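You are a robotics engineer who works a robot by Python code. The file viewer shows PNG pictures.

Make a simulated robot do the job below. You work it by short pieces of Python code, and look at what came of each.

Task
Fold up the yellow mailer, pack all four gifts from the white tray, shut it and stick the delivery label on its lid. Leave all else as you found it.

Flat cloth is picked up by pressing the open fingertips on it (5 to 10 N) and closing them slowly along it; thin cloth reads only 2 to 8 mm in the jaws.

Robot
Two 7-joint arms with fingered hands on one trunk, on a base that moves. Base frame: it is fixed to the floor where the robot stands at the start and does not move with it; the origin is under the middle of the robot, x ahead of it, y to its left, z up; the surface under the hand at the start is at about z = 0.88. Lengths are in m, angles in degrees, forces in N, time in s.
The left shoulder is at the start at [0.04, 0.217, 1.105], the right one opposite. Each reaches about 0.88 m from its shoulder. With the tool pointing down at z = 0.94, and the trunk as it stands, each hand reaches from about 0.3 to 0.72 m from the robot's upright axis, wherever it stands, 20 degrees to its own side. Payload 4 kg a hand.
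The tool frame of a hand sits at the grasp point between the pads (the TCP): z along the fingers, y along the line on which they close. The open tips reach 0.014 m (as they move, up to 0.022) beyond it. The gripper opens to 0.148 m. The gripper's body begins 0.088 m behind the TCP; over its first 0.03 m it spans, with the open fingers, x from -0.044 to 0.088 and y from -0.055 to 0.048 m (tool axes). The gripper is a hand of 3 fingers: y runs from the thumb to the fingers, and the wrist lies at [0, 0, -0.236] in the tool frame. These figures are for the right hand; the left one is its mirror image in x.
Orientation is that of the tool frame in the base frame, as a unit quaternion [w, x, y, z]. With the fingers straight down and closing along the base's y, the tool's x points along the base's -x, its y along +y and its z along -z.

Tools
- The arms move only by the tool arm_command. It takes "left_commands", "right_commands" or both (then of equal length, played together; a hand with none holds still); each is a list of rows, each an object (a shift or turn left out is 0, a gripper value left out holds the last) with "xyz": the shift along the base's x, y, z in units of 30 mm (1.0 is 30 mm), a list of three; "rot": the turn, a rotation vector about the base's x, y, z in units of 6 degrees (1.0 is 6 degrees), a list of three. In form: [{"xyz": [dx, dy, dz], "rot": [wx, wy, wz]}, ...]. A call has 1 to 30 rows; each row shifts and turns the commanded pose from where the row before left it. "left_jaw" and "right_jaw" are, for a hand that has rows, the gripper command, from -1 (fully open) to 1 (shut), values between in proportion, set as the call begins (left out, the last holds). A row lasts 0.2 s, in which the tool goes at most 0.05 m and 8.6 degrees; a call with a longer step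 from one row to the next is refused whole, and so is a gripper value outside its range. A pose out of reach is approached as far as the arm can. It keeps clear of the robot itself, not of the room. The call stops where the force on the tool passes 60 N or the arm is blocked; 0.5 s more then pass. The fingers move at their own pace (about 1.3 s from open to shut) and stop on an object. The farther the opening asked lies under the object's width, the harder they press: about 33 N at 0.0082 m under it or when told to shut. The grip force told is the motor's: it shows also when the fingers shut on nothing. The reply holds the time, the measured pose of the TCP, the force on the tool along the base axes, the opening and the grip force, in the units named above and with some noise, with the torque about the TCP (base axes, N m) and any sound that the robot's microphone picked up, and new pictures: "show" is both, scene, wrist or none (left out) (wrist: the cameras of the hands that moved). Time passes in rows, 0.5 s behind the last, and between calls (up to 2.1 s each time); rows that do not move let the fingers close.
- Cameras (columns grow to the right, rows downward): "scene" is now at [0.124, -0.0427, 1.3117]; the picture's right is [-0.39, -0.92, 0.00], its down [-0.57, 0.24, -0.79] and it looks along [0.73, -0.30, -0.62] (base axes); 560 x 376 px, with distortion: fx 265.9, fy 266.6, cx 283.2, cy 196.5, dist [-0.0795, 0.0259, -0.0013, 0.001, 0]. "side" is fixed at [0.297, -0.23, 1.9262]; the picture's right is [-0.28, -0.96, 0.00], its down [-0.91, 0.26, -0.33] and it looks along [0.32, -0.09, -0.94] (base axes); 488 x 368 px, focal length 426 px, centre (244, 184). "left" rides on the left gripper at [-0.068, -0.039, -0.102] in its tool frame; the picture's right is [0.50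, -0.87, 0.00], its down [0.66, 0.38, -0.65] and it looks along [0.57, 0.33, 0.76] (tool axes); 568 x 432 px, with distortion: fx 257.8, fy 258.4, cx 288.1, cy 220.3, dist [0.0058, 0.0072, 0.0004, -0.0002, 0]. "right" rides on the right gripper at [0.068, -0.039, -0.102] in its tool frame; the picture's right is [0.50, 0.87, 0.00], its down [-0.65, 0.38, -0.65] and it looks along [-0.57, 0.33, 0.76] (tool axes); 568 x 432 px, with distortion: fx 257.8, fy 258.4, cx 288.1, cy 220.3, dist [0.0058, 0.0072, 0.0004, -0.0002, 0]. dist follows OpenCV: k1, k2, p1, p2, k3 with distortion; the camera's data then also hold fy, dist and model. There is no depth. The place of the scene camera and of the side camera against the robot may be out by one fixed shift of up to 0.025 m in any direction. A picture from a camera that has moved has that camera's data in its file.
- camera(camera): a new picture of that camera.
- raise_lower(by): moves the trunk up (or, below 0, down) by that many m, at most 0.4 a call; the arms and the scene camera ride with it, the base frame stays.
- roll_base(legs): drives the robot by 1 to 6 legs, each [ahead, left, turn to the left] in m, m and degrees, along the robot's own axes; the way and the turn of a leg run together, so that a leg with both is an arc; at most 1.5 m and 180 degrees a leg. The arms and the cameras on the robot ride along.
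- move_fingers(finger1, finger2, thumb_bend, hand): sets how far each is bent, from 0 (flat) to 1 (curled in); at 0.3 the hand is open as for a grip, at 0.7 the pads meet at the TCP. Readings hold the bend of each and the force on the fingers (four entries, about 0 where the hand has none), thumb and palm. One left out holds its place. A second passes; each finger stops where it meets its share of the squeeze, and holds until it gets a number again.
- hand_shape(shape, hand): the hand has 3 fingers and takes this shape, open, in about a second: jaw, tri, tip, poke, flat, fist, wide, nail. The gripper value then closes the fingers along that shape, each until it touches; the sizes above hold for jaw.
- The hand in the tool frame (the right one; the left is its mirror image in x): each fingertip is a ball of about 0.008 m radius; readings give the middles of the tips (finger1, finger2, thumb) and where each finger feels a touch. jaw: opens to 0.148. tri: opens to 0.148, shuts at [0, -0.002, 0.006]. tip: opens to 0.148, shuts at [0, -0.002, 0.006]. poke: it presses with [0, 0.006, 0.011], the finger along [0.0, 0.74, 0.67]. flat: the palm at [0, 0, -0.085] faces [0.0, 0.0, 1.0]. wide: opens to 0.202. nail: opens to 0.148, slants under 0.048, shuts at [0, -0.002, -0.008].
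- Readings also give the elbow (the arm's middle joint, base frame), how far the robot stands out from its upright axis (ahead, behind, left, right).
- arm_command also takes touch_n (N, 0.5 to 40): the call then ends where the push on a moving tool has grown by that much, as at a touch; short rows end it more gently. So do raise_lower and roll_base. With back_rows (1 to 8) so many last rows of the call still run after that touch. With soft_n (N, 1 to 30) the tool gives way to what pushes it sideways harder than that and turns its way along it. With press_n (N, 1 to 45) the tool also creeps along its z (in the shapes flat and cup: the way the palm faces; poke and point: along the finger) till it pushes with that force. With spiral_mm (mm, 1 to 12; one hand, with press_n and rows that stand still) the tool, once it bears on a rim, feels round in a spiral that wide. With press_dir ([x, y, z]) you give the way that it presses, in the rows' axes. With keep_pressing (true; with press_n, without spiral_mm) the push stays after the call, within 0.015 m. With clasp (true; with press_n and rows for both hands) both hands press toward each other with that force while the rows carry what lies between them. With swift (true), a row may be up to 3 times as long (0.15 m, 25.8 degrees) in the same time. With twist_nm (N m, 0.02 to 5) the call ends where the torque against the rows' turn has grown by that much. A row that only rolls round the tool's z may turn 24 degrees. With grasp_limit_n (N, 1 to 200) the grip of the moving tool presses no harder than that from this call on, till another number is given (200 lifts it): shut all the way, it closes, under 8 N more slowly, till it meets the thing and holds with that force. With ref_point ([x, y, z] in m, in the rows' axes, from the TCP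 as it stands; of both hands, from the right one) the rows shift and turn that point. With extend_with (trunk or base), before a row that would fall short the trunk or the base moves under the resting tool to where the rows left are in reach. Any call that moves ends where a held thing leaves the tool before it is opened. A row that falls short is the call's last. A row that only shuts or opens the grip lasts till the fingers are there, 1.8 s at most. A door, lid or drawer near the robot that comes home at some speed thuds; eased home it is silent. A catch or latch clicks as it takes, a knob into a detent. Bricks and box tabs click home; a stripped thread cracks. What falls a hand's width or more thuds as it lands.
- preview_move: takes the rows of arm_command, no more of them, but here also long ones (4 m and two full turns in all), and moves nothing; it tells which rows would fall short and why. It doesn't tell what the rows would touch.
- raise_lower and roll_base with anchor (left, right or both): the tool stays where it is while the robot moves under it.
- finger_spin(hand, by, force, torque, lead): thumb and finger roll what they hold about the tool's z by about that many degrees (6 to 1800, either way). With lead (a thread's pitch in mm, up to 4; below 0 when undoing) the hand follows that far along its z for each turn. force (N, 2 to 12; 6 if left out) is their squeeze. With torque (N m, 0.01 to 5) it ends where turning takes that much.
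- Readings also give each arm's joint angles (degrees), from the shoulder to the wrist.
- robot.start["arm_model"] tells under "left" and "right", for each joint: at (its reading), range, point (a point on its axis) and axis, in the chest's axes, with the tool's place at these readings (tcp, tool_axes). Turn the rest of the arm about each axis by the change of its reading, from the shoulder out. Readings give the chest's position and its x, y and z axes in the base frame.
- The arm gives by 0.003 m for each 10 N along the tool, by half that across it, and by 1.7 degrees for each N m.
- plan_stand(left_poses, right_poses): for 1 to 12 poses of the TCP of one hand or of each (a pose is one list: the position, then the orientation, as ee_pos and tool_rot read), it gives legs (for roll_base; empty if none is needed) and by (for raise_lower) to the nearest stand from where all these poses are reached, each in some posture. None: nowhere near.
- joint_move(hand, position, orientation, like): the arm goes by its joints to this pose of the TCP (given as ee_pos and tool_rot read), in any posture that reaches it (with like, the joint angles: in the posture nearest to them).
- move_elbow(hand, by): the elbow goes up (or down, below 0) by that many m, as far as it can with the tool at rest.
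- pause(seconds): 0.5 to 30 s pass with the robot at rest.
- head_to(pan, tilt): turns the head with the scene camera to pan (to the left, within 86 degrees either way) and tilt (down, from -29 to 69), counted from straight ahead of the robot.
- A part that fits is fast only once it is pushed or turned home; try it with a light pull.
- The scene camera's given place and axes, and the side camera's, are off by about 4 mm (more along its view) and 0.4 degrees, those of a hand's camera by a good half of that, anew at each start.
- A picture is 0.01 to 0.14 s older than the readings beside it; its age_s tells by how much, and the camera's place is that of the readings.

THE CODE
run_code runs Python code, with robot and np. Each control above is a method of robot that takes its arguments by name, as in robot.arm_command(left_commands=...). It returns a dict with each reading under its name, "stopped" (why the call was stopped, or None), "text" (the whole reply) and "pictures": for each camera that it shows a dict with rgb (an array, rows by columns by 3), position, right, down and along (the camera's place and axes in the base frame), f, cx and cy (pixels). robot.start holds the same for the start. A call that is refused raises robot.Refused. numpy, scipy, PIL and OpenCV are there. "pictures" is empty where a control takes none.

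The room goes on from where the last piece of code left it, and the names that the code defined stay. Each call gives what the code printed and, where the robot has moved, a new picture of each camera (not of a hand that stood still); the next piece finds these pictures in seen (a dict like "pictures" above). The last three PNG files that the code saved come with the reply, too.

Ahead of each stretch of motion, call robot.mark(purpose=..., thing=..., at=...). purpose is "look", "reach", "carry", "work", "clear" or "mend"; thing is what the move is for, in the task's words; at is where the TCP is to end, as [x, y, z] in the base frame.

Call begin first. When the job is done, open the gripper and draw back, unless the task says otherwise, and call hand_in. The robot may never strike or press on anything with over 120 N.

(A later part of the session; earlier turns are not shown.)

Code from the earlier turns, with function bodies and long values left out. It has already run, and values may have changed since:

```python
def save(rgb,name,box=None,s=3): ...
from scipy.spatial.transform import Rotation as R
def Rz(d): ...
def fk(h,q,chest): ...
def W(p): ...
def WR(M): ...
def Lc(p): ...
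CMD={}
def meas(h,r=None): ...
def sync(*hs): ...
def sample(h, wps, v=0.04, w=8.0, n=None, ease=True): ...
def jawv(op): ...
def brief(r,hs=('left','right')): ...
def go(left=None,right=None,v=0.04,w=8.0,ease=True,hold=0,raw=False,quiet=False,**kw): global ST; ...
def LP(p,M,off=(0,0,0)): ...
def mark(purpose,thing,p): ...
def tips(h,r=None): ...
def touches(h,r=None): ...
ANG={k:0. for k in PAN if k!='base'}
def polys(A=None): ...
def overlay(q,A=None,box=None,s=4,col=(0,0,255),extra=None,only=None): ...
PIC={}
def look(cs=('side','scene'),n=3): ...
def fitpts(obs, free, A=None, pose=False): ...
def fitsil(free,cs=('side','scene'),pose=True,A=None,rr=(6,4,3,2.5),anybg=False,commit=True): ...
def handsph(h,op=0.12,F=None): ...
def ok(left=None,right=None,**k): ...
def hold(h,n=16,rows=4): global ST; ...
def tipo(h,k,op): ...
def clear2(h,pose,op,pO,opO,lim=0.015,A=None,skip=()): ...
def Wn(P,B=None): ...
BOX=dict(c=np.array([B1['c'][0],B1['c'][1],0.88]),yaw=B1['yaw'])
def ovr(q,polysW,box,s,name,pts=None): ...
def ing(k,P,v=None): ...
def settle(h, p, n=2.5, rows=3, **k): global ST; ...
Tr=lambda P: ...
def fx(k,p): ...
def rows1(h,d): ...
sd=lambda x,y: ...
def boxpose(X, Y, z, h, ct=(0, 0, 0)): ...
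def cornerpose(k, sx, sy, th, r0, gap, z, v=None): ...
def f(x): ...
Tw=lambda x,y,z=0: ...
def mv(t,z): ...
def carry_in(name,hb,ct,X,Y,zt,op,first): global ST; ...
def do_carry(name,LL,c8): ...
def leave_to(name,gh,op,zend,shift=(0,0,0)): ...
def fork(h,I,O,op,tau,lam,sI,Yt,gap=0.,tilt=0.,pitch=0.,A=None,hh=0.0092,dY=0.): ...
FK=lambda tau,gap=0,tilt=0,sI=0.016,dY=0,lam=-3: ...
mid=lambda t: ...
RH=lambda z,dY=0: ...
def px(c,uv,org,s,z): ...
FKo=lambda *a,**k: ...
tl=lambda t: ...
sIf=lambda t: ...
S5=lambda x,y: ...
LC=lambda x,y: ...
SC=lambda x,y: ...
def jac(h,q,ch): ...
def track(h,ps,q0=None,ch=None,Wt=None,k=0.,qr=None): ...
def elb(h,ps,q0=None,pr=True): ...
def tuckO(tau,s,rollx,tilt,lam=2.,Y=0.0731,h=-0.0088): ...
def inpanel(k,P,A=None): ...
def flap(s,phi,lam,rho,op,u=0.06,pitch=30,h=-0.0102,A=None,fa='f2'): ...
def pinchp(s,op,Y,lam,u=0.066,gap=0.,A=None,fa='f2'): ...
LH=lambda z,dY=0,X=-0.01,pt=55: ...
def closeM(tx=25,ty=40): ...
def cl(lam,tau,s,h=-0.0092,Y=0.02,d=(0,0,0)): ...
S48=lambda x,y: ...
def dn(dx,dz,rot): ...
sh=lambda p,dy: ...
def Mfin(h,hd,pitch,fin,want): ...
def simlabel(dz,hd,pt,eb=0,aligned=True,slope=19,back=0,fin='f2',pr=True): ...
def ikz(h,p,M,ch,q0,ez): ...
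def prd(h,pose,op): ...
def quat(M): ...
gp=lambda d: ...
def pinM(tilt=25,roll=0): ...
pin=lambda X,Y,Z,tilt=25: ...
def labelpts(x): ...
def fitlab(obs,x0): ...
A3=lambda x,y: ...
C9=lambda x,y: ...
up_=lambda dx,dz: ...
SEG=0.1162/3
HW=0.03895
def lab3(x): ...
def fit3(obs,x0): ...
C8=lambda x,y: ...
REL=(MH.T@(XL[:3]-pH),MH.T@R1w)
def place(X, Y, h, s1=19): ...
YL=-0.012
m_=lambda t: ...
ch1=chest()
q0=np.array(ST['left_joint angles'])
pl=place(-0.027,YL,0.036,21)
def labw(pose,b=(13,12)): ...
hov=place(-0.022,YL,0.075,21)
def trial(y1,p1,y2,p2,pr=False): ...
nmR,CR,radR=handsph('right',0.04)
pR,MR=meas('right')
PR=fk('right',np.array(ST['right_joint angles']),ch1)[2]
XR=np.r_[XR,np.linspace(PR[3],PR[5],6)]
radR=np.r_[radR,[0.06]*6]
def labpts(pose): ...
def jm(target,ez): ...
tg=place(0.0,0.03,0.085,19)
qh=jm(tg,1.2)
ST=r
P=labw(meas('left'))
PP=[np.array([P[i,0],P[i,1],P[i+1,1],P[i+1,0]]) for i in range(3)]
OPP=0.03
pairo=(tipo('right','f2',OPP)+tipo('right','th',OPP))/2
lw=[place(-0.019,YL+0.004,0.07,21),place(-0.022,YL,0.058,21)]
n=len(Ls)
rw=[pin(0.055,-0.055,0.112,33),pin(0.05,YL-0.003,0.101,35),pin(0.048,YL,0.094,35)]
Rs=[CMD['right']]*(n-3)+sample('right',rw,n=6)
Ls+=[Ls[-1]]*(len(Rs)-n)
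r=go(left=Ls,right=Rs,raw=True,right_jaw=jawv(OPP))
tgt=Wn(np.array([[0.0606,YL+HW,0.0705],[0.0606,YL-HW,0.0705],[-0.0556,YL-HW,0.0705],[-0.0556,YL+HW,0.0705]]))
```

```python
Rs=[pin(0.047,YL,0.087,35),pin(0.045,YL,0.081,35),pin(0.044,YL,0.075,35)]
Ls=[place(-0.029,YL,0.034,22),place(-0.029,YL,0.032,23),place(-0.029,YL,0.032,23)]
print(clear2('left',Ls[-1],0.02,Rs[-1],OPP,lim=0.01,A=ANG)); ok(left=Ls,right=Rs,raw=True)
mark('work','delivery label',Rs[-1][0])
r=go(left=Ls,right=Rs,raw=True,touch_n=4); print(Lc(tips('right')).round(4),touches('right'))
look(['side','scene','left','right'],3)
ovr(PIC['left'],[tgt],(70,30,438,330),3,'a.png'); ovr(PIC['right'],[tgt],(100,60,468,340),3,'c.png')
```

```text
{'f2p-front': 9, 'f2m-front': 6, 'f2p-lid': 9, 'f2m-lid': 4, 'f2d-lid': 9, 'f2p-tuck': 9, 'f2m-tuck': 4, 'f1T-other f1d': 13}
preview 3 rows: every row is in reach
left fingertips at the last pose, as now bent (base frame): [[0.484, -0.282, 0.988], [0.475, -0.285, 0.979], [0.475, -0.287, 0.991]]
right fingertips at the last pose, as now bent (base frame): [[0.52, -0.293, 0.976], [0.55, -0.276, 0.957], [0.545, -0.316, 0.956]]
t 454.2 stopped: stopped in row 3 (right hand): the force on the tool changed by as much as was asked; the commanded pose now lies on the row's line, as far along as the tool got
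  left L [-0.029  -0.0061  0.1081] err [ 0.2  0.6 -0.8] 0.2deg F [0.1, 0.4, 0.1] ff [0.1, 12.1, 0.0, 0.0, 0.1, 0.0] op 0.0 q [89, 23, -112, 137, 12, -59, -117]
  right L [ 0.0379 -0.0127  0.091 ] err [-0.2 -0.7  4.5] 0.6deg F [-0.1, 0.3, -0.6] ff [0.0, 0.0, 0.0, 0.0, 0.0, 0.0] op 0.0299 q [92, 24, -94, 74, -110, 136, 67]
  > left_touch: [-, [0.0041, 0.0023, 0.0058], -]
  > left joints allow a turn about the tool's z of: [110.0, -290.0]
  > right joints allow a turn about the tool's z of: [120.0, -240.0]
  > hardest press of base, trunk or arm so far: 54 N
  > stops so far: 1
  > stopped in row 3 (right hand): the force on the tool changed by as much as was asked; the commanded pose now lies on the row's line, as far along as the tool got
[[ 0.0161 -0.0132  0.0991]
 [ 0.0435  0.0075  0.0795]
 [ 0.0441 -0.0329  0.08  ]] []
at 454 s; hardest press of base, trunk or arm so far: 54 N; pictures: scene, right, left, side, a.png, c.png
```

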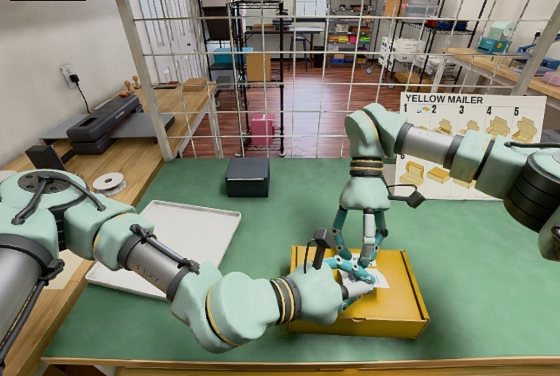

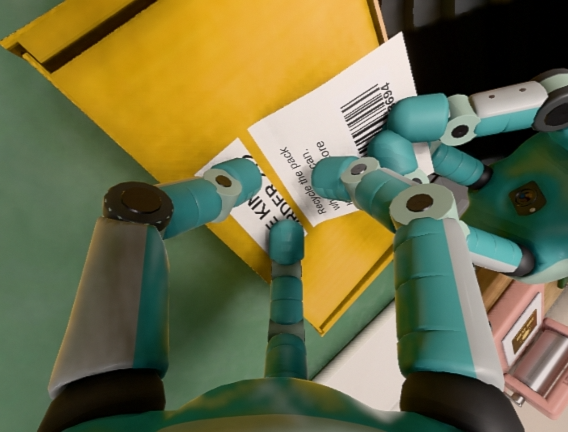

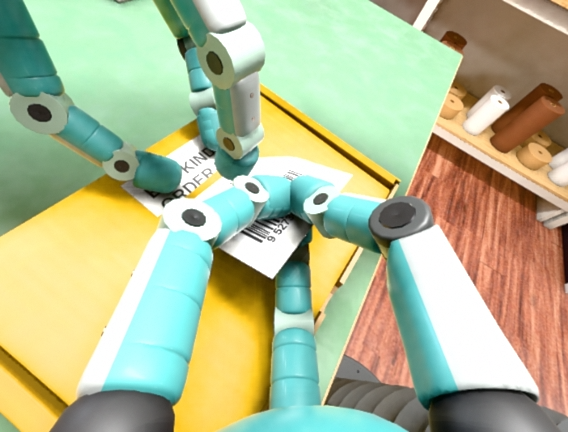

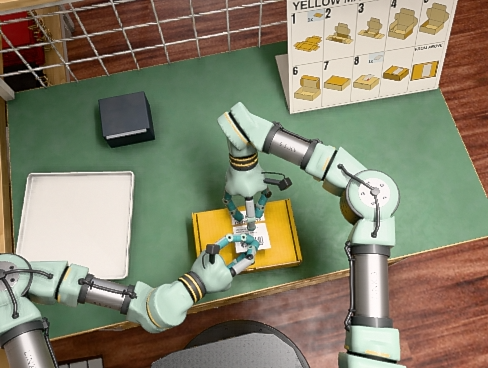

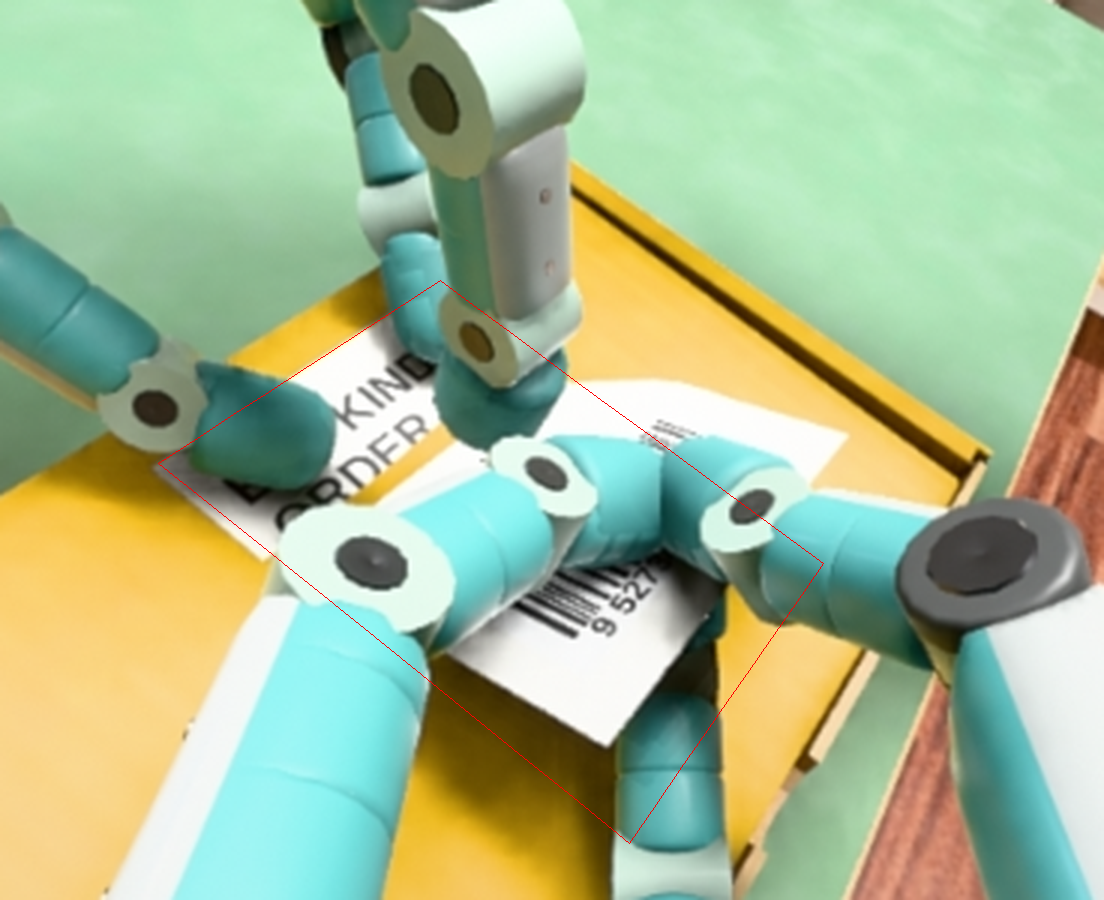

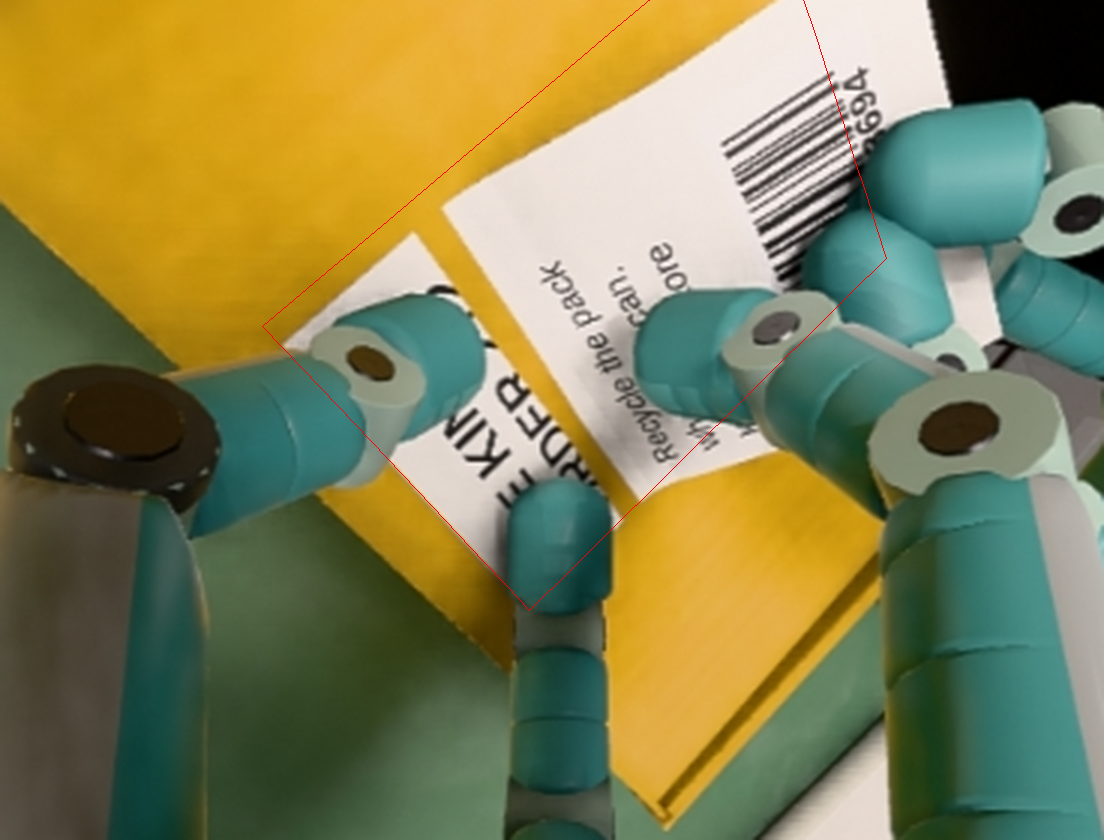

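```python
pL,ML=CMD['left']; wr=pL-0.236*ML[:,2]
def swing(a,dz=0.,d=(0,0,0)):
    M=Rz(-a)@ML; return (wr+0.236*M[:,2]+[0,0,dz]+np.array(d),M)
Lw=[swing(1.5,0.002),swing(5,0.003),swing(9,0.004),swing(13,0.006),swing(17,0.012),swing(21,0.025,(0.003,0.006,0))]
for p_ in Lw: print(Lc(p_[0]+p_[1]@tipo('left','f2',0.018)).round(3),clear2('left',p_,0.018,CMD['right'],OPP,lim=0.01,A=ANG))
elb('left',Lw); ok(left=Lw,raw=True)
mark('work','delivery label',CMD['right'][0]-[0,0,0.002])
r=hold('right',3,4); print(Lc(tips('right')).round(4),touches('right'))
mark('clear','delivery label',Lw[-1][0])
r=go(left=Lw,raw=True,left_jaw=jawv(0.018))
look(['side','scene','left','right'],3)
ovr(PIC['left'],[tgt],(0,30,400,330),2.7,'a.png'); ovr(PIC['right'],[tgt],(100,0,468,340),3,'c.png'); ovr(PIC['side'],[tgt],(160,170,320,290),6.5,'b.png')
```

```text
[-0.038 -0.011  0.093] {'f2p-front': 10, 'f2m-front': 6, 'f2m-lid': 5, 'f2m-tuck': 5, 'f1T-other f1d': 18}
[-0.05  -0.017  0.094] {'f2m-front': 6, 'f2m-lid': 8, 'f2m-tuck': 8, 'f1d-other f1d': 28}
[-0.064 -0.023  0.095] {'f1m-other f1m': 40}
[-0.079 -0.028  0.097] {'f1m-other f1m': 51}
[-0.094 -0.031  0.103] {'f1m-other f1m': 63}
[-0.107 -0.028  0.116] {'f1m-other f1m': 75}
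left elbow min z 1.152 end [0.495 0.174 1.188] wrist min z 1.071 q end [95, 23, -114, 137, 3, -33, -124] limit margin 6 j 4 min|q6| 33
preview 6 rows: every row is in reach
left fingertips at the last pose, as now bent (base frame): [[0.407, -0.295, 1.013], [0.397, -0.295, 1.004], [0.397, -0.296, 1.016]]
t 455.2 stopped: None
  right L [ 0.0376 -0.0139  0.091 ] err [0. 0. 0.] 0.0deg F [0.8, -1.2, 4.8] ff [0.0, 0.1, 0.0, 0.0, 4.2, 0.0] op 0.0298 q [92, 24, -94, 74, -110, 136, 67]
  > left_mean force: [0.52, 0.19, -0.31]
  > left_touch: [-, [0.0035, 0.0024, 0.0059], -]
  > right_mean force: [0.12, -0.54, 2.36]
  > right_still pressing with: 3
  > right_touch: [-, -, [-0.0043, -0.0232, 0.0155]]
  > right joints allow a turn about the tool's z of: [120.0, -240.0]
  > hardest press of base, trunk or arm so far: 54 N
  > stops so far: 1
[[ 0.0157 -0.0143  0.0991]
 [ 0.0432  0.0063  0.0795]
 [ 0.0442 -0.0327  0.0803]] [(2, [0.0413, -0.0318, 0.0695], [-0.0037, -0.0011, 0.0106])]
t 457.0 stopped: None
  left L [-0.104  -0.0278  0.1332] err [-1.1 -0.7  0.1] 0.3deg F [0.3, 0.7, 0.8] ff [0.0, 0.9, 0.0, 0.0, 0.0, 0.1] op 0.0174 q [96, 23, -114, 138, 4, -34, -124]
  right L [ 0.0374 -0.012   0.0918] err [0.1 1.9 1.9] 0.4deg F [-1.5, 1.0, 2.9] ff [0.0, 0.0, 0.1, 0.1, 3.6, 0.0] op 0.0296 q [92, 24, -94, 73, -110, 136, 67]
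  > left_touch: [-, [0.0088, 0.0061, 0.005], -]
  > right_still pressing with: 3
  > right_touch: [-, -, [-0.0054, -0.0243, 0.0155]]
  > left joints allow a turn about the tool's z of: [110.0, -360.0]
  > hardest press of base, trunk or arm so far: 54 N
  > stops so far: 1
at 458 s; hardest press of base, trunk or arm so far: 54 N; pictures: scene, left, side, a.png, c.png, b.png
```

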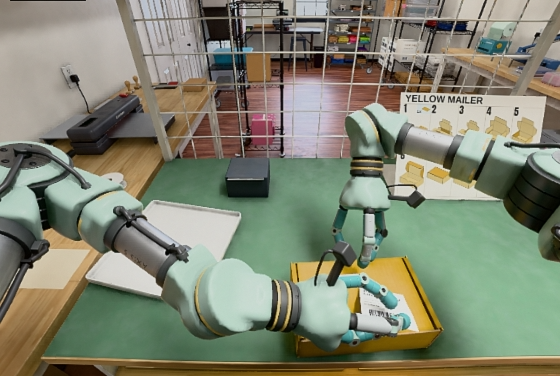

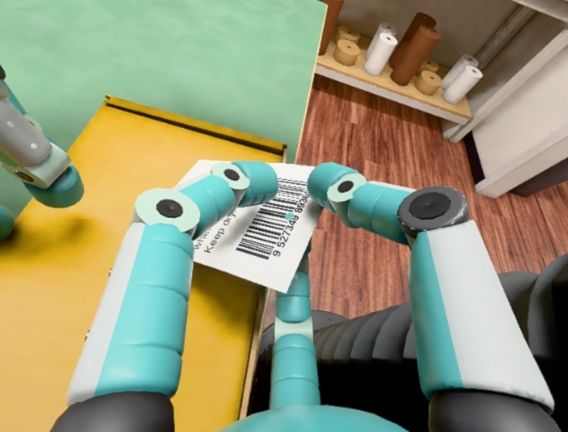

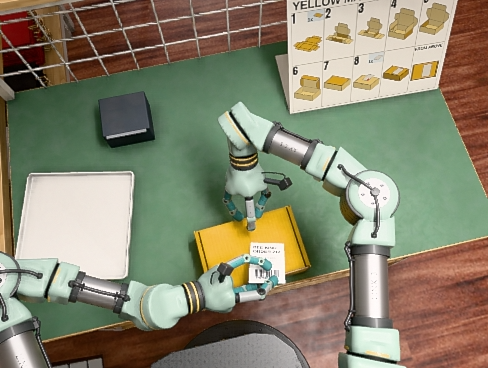

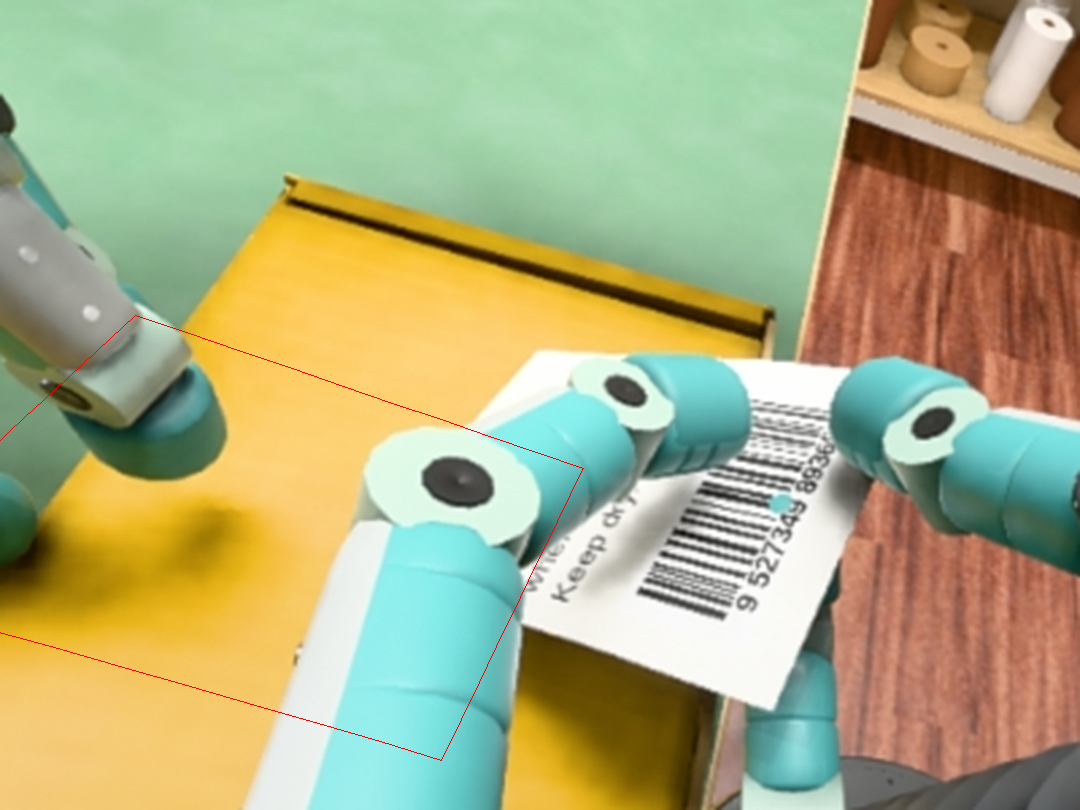

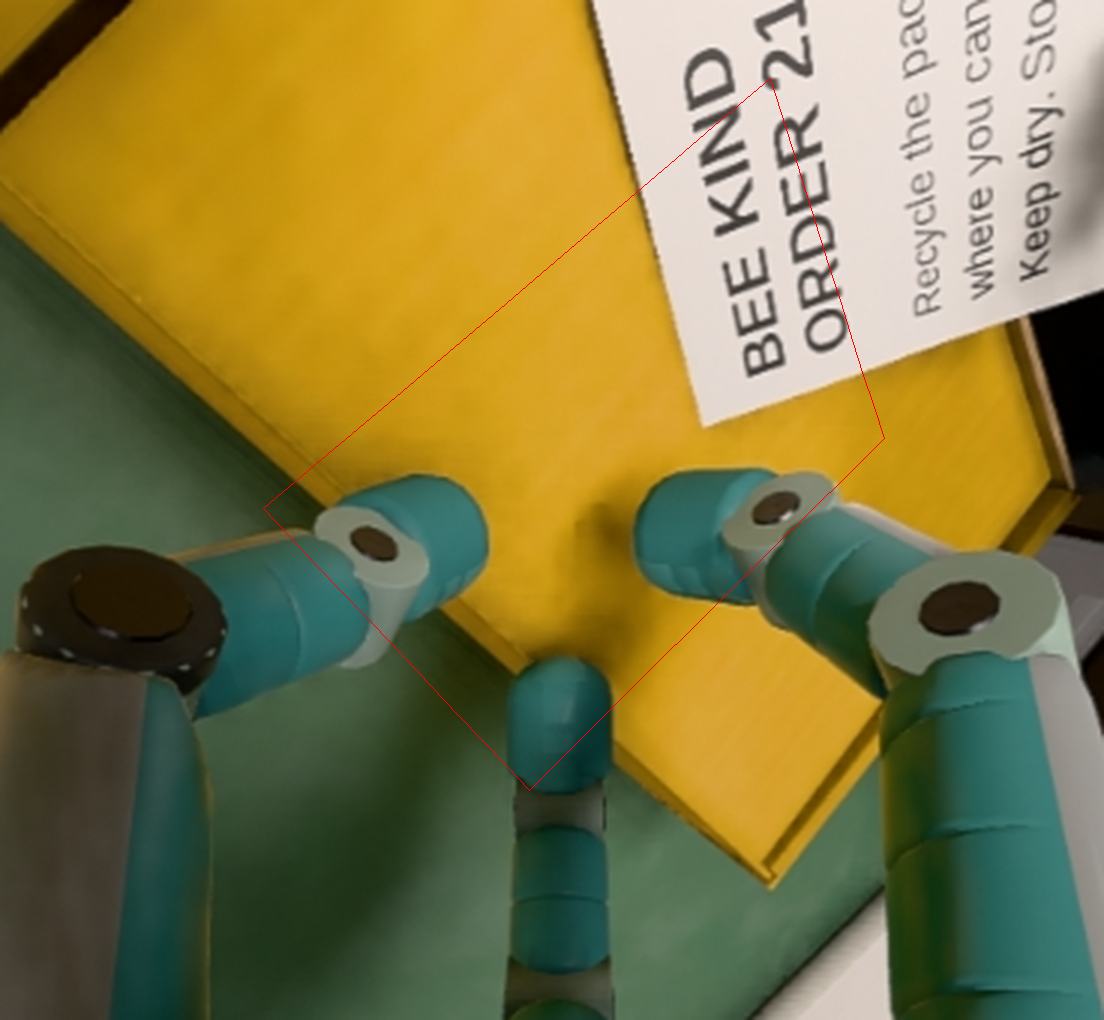

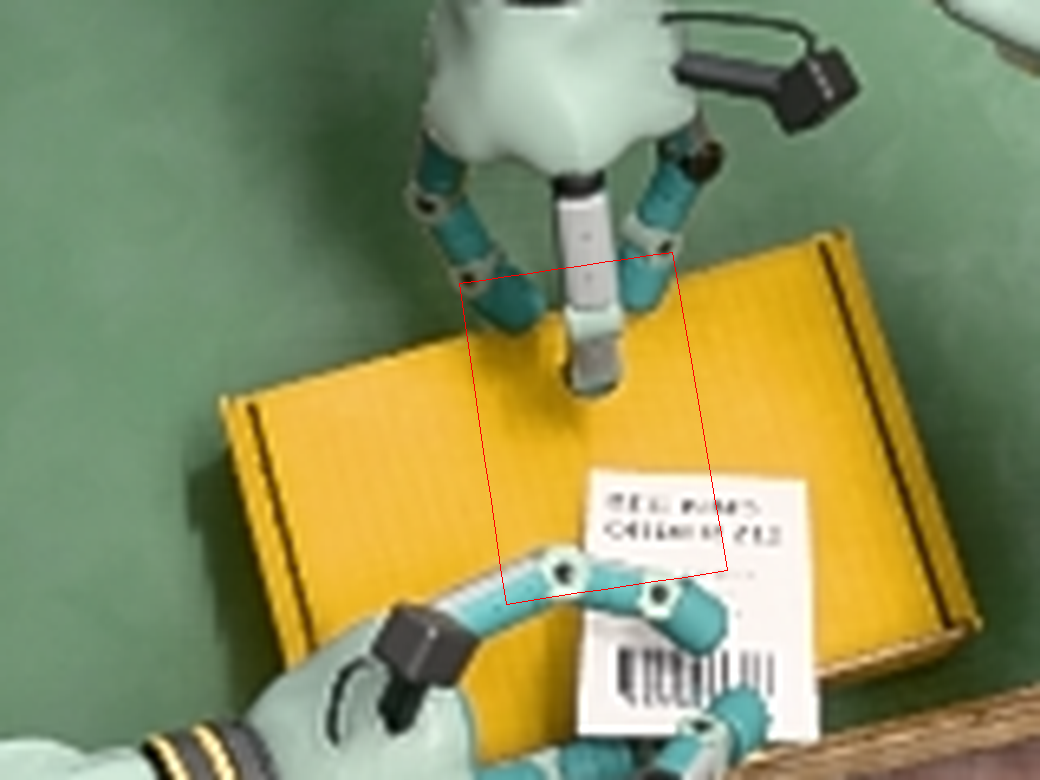

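```python
look(['side','scene','left','right'],3)
import inspect
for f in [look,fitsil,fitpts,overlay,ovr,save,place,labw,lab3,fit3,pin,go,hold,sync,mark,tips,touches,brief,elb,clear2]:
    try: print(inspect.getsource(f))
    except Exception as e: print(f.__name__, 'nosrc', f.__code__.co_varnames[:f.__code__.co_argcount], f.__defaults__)
save(PIC['side']['rgb'],'s.png',(130,150,350,320),5)
save(PIC['scene']['rgb'],'sc.png',(100,100,420,376),3.5)
print(BOX)
```

```text
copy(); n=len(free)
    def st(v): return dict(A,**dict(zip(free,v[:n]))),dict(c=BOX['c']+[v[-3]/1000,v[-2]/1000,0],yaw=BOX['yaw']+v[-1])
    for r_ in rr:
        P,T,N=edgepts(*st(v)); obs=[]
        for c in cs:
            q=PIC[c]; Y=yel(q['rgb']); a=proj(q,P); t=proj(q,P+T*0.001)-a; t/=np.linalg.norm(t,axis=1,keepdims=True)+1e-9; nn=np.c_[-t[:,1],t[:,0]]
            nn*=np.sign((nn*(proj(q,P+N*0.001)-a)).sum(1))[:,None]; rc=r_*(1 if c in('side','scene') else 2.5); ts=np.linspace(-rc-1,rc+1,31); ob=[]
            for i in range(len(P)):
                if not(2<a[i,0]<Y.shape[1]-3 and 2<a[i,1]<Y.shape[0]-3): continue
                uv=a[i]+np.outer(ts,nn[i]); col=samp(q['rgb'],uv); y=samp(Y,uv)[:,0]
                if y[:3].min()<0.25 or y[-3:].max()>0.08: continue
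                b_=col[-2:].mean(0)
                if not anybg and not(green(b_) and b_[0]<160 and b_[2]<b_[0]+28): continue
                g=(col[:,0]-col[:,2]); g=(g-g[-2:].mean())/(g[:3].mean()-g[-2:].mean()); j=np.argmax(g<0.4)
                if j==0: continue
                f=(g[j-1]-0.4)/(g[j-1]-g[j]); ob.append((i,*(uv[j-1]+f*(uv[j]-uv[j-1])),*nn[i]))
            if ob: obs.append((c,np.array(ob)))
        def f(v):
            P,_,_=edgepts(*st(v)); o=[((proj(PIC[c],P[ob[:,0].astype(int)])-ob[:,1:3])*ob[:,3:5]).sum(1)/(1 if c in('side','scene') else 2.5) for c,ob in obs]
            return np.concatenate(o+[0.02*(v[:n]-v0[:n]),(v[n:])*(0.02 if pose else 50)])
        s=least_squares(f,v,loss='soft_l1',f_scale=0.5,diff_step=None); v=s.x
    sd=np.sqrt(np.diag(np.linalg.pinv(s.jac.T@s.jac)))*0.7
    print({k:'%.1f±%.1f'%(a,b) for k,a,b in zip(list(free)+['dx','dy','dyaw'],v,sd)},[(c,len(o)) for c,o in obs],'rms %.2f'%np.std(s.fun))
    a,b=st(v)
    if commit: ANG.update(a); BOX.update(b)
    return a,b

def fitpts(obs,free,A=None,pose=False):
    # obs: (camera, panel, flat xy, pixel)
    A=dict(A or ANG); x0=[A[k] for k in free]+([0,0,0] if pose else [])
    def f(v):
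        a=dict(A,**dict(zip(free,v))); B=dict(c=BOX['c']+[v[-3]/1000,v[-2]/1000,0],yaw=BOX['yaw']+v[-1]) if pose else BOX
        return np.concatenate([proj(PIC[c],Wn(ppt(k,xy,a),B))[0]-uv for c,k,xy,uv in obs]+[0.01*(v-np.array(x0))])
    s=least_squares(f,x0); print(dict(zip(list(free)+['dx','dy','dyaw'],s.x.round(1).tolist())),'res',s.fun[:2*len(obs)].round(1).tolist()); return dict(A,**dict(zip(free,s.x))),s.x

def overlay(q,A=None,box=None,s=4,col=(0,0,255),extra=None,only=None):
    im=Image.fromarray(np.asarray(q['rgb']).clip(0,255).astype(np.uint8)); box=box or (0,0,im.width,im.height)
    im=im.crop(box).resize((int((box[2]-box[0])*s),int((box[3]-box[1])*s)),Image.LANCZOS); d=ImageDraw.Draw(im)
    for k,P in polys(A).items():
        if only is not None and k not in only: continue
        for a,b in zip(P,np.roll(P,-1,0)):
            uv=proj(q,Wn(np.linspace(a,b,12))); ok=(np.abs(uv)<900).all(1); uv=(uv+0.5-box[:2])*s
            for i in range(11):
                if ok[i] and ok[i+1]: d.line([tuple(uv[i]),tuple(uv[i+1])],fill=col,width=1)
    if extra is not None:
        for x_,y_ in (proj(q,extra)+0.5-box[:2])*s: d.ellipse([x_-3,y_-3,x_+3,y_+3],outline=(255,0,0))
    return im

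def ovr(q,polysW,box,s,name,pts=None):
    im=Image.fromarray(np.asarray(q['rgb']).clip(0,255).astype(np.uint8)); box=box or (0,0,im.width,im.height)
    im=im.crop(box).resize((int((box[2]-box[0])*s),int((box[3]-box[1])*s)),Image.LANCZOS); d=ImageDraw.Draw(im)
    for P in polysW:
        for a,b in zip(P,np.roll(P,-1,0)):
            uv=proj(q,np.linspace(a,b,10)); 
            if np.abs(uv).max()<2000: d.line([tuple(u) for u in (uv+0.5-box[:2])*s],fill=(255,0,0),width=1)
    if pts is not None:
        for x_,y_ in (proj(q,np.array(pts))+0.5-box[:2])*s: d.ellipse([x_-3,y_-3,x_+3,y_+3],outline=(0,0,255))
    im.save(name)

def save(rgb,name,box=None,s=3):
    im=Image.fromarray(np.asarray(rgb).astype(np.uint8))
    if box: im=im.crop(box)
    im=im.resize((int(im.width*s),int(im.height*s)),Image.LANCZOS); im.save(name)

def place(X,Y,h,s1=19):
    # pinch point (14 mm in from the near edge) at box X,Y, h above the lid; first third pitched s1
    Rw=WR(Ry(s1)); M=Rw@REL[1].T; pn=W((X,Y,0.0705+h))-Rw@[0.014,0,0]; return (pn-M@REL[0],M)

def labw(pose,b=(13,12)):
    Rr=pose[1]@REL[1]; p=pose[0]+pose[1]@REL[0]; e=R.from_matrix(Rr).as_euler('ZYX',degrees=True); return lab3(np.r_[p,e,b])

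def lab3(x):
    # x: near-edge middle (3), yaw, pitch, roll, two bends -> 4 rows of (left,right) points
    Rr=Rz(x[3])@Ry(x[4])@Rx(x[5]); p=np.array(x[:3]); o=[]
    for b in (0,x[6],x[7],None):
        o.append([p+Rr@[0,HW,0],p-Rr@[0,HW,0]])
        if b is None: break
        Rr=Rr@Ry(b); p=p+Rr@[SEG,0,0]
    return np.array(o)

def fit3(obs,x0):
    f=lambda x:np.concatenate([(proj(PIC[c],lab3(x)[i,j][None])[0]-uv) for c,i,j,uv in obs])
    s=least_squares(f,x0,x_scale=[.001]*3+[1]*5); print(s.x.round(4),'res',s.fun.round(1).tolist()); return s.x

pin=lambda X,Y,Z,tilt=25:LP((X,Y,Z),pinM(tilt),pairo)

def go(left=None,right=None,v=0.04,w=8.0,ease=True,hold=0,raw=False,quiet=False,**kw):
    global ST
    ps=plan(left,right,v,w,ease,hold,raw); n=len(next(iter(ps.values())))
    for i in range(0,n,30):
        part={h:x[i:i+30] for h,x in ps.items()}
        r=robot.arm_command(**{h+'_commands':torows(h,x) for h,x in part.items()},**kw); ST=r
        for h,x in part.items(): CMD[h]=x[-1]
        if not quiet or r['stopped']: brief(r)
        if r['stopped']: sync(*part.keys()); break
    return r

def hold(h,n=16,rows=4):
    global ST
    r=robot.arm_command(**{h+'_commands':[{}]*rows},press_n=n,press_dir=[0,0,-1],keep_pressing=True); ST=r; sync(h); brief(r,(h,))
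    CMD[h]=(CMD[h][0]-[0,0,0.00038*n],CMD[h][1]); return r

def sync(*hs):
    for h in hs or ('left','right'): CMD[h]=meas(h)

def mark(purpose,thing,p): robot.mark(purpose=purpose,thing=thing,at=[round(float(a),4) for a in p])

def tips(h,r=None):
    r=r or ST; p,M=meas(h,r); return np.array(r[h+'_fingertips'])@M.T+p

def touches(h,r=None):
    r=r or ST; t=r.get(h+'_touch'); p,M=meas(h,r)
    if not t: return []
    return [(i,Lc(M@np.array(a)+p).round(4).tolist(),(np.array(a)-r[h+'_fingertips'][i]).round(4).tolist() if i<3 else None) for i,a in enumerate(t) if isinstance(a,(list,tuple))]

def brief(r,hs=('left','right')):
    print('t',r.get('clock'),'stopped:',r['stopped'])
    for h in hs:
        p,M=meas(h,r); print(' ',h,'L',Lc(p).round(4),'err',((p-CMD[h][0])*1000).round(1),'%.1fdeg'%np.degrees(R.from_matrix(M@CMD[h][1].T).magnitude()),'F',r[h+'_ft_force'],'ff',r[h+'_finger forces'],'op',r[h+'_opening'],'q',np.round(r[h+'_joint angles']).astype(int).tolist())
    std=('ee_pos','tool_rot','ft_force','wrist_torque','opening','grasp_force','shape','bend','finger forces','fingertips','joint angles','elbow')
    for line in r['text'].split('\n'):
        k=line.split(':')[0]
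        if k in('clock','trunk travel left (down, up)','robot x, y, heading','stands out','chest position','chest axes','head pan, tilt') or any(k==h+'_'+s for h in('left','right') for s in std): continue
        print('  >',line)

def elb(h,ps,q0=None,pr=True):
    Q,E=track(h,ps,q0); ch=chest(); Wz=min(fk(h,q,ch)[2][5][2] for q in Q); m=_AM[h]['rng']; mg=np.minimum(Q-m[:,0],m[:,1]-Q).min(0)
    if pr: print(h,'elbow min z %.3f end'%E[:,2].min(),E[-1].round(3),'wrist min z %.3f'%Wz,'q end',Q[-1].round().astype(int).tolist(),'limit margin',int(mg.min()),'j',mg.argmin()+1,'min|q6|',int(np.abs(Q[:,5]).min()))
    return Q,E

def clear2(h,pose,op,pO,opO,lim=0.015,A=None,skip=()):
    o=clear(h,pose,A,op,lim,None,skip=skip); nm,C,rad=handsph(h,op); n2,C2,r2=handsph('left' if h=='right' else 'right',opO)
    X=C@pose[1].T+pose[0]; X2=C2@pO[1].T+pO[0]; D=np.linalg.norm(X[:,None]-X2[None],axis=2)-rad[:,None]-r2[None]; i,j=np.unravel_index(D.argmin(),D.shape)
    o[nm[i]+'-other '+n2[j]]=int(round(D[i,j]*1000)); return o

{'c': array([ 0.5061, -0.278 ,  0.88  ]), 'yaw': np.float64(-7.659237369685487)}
at 458 s; hardest press of base, trunk or arm so far: 54 N; pictures: s.png, sc.png
```

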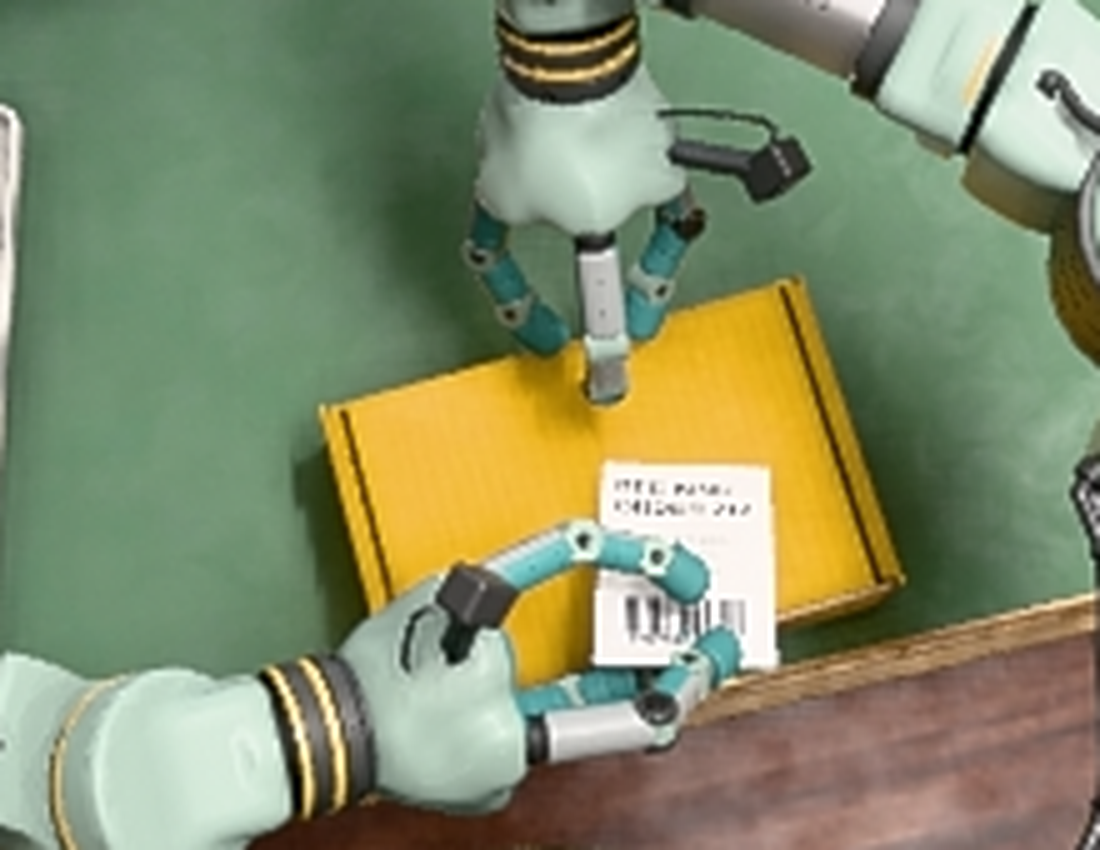

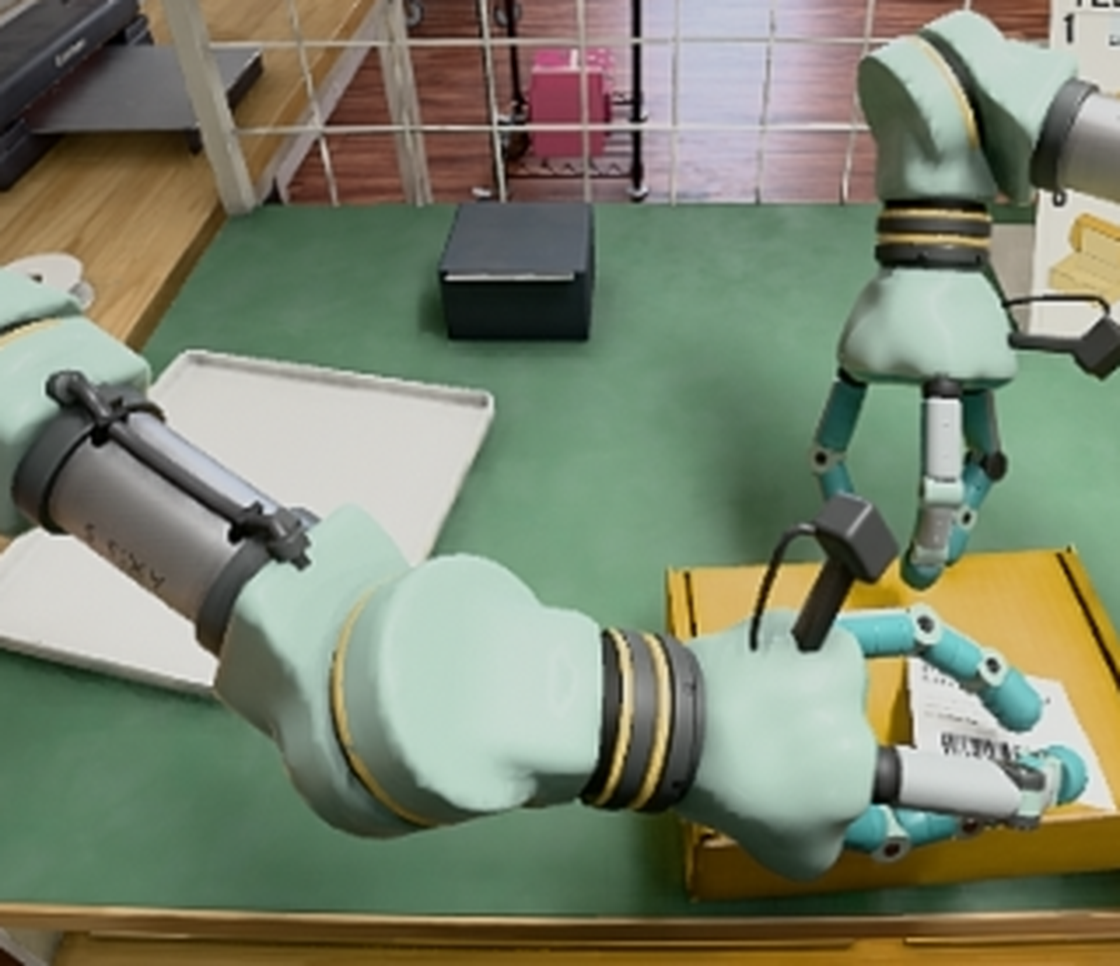

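```python
save(PIC['left']['rgb'],'l.png',None,2)
save(PIC['right']['rgb'],'r.png',None,2)
brief(ST)
print({k:v for k,v in ANG.items()})
print(polys(ANG).keys())
for k in ('lid','front','back'): print(k, np.round(polys(ANG)[k],4).tolist())
print(REL, HW, SEG, pairo)
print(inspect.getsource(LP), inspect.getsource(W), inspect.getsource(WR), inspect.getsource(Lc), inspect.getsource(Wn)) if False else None
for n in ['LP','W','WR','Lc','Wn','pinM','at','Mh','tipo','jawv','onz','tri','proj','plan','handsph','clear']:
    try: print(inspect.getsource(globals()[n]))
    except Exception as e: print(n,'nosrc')
```

```text
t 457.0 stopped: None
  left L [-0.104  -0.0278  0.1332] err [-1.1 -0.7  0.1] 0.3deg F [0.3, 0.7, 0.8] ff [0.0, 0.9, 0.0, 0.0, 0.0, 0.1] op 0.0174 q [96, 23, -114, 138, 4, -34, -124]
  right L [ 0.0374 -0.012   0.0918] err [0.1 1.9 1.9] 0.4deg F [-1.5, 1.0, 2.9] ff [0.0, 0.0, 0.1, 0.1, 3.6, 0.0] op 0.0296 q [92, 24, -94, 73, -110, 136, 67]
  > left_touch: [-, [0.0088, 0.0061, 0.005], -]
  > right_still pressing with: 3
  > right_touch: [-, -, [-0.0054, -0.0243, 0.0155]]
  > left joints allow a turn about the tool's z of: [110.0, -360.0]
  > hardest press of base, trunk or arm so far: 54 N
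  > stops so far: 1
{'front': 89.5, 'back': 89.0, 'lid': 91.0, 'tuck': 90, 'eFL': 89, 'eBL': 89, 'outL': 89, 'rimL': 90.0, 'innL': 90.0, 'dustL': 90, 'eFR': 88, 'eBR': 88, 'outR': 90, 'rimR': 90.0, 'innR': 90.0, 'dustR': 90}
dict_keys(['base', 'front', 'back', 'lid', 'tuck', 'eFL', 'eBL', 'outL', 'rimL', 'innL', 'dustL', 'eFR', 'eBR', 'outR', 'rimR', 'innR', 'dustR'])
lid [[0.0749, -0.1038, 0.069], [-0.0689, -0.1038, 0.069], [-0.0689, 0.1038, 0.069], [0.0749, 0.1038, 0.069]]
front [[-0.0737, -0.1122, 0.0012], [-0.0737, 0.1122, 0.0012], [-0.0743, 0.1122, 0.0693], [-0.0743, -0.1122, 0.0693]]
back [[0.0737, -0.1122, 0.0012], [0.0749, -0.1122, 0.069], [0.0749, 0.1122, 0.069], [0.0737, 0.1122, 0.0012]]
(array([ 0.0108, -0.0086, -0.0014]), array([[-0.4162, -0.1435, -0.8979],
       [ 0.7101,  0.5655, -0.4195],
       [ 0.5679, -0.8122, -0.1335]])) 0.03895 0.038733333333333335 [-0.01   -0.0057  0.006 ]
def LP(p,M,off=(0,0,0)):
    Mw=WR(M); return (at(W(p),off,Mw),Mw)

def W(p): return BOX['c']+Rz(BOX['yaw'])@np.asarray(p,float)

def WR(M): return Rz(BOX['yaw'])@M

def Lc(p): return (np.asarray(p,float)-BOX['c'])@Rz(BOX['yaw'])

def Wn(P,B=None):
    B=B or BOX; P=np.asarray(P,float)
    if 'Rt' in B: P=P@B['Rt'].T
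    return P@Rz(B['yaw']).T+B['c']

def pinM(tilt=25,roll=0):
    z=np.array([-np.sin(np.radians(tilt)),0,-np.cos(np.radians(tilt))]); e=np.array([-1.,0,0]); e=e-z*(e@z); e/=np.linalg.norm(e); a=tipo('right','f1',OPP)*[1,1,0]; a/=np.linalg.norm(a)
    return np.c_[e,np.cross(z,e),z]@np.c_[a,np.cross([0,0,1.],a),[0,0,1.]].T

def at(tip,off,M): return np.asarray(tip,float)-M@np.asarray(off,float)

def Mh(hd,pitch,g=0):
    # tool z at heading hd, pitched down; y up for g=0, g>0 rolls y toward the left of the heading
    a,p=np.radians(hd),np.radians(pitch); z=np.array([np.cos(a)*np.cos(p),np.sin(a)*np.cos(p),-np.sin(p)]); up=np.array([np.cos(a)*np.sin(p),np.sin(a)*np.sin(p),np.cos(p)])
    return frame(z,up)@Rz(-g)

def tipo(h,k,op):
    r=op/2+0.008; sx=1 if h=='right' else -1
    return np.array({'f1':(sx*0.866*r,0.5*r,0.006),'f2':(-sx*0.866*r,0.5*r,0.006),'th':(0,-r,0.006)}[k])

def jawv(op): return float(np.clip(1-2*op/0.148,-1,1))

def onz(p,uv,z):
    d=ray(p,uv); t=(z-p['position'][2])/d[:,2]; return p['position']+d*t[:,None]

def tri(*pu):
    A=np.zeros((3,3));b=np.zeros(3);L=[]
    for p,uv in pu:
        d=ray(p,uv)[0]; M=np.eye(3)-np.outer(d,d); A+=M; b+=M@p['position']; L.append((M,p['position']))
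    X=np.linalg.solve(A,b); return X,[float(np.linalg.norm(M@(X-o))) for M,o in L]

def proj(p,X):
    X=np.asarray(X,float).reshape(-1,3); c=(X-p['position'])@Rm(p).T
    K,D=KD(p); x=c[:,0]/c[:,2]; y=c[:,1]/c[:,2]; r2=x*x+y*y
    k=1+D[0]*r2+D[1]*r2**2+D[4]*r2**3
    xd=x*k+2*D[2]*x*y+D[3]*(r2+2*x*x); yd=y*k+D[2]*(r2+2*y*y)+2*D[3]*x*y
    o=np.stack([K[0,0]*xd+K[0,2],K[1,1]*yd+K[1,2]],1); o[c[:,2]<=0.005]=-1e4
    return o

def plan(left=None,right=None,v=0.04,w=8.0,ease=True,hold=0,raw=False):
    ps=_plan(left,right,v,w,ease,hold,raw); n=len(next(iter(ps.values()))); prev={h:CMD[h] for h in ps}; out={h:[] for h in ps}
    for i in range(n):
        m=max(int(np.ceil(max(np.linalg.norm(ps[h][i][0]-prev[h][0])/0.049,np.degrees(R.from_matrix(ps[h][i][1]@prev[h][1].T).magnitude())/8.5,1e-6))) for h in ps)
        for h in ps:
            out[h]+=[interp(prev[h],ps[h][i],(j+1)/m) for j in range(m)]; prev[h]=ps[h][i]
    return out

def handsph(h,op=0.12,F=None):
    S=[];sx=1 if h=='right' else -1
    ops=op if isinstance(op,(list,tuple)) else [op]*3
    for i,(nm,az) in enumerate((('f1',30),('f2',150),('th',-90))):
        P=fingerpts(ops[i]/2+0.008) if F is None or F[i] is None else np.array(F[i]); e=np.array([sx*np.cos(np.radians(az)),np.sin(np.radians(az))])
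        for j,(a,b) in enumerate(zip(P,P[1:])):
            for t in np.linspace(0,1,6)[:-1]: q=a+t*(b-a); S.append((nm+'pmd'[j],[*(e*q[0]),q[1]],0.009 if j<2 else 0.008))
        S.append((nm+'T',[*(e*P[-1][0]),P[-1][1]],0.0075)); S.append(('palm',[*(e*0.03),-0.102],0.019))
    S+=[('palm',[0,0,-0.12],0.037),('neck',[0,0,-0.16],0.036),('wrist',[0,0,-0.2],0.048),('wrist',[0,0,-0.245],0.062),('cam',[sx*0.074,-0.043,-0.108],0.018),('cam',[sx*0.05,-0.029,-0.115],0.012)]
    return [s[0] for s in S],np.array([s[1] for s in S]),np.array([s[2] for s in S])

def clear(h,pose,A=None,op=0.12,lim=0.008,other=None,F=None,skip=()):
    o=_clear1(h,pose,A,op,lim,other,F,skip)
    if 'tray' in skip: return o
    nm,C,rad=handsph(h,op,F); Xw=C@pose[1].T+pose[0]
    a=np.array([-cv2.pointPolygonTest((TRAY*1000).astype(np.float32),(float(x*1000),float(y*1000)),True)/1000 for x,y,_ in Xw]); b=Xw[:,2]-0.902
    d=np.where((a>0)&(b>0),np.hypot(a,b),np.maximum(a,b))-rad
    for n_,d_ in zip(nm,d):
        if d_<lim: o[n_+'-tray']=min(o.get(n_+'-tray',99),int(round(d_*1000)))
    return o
at 458 s; hardest press of base, trunk or arm so far: 54 N; pictures: l.png, r.png
```

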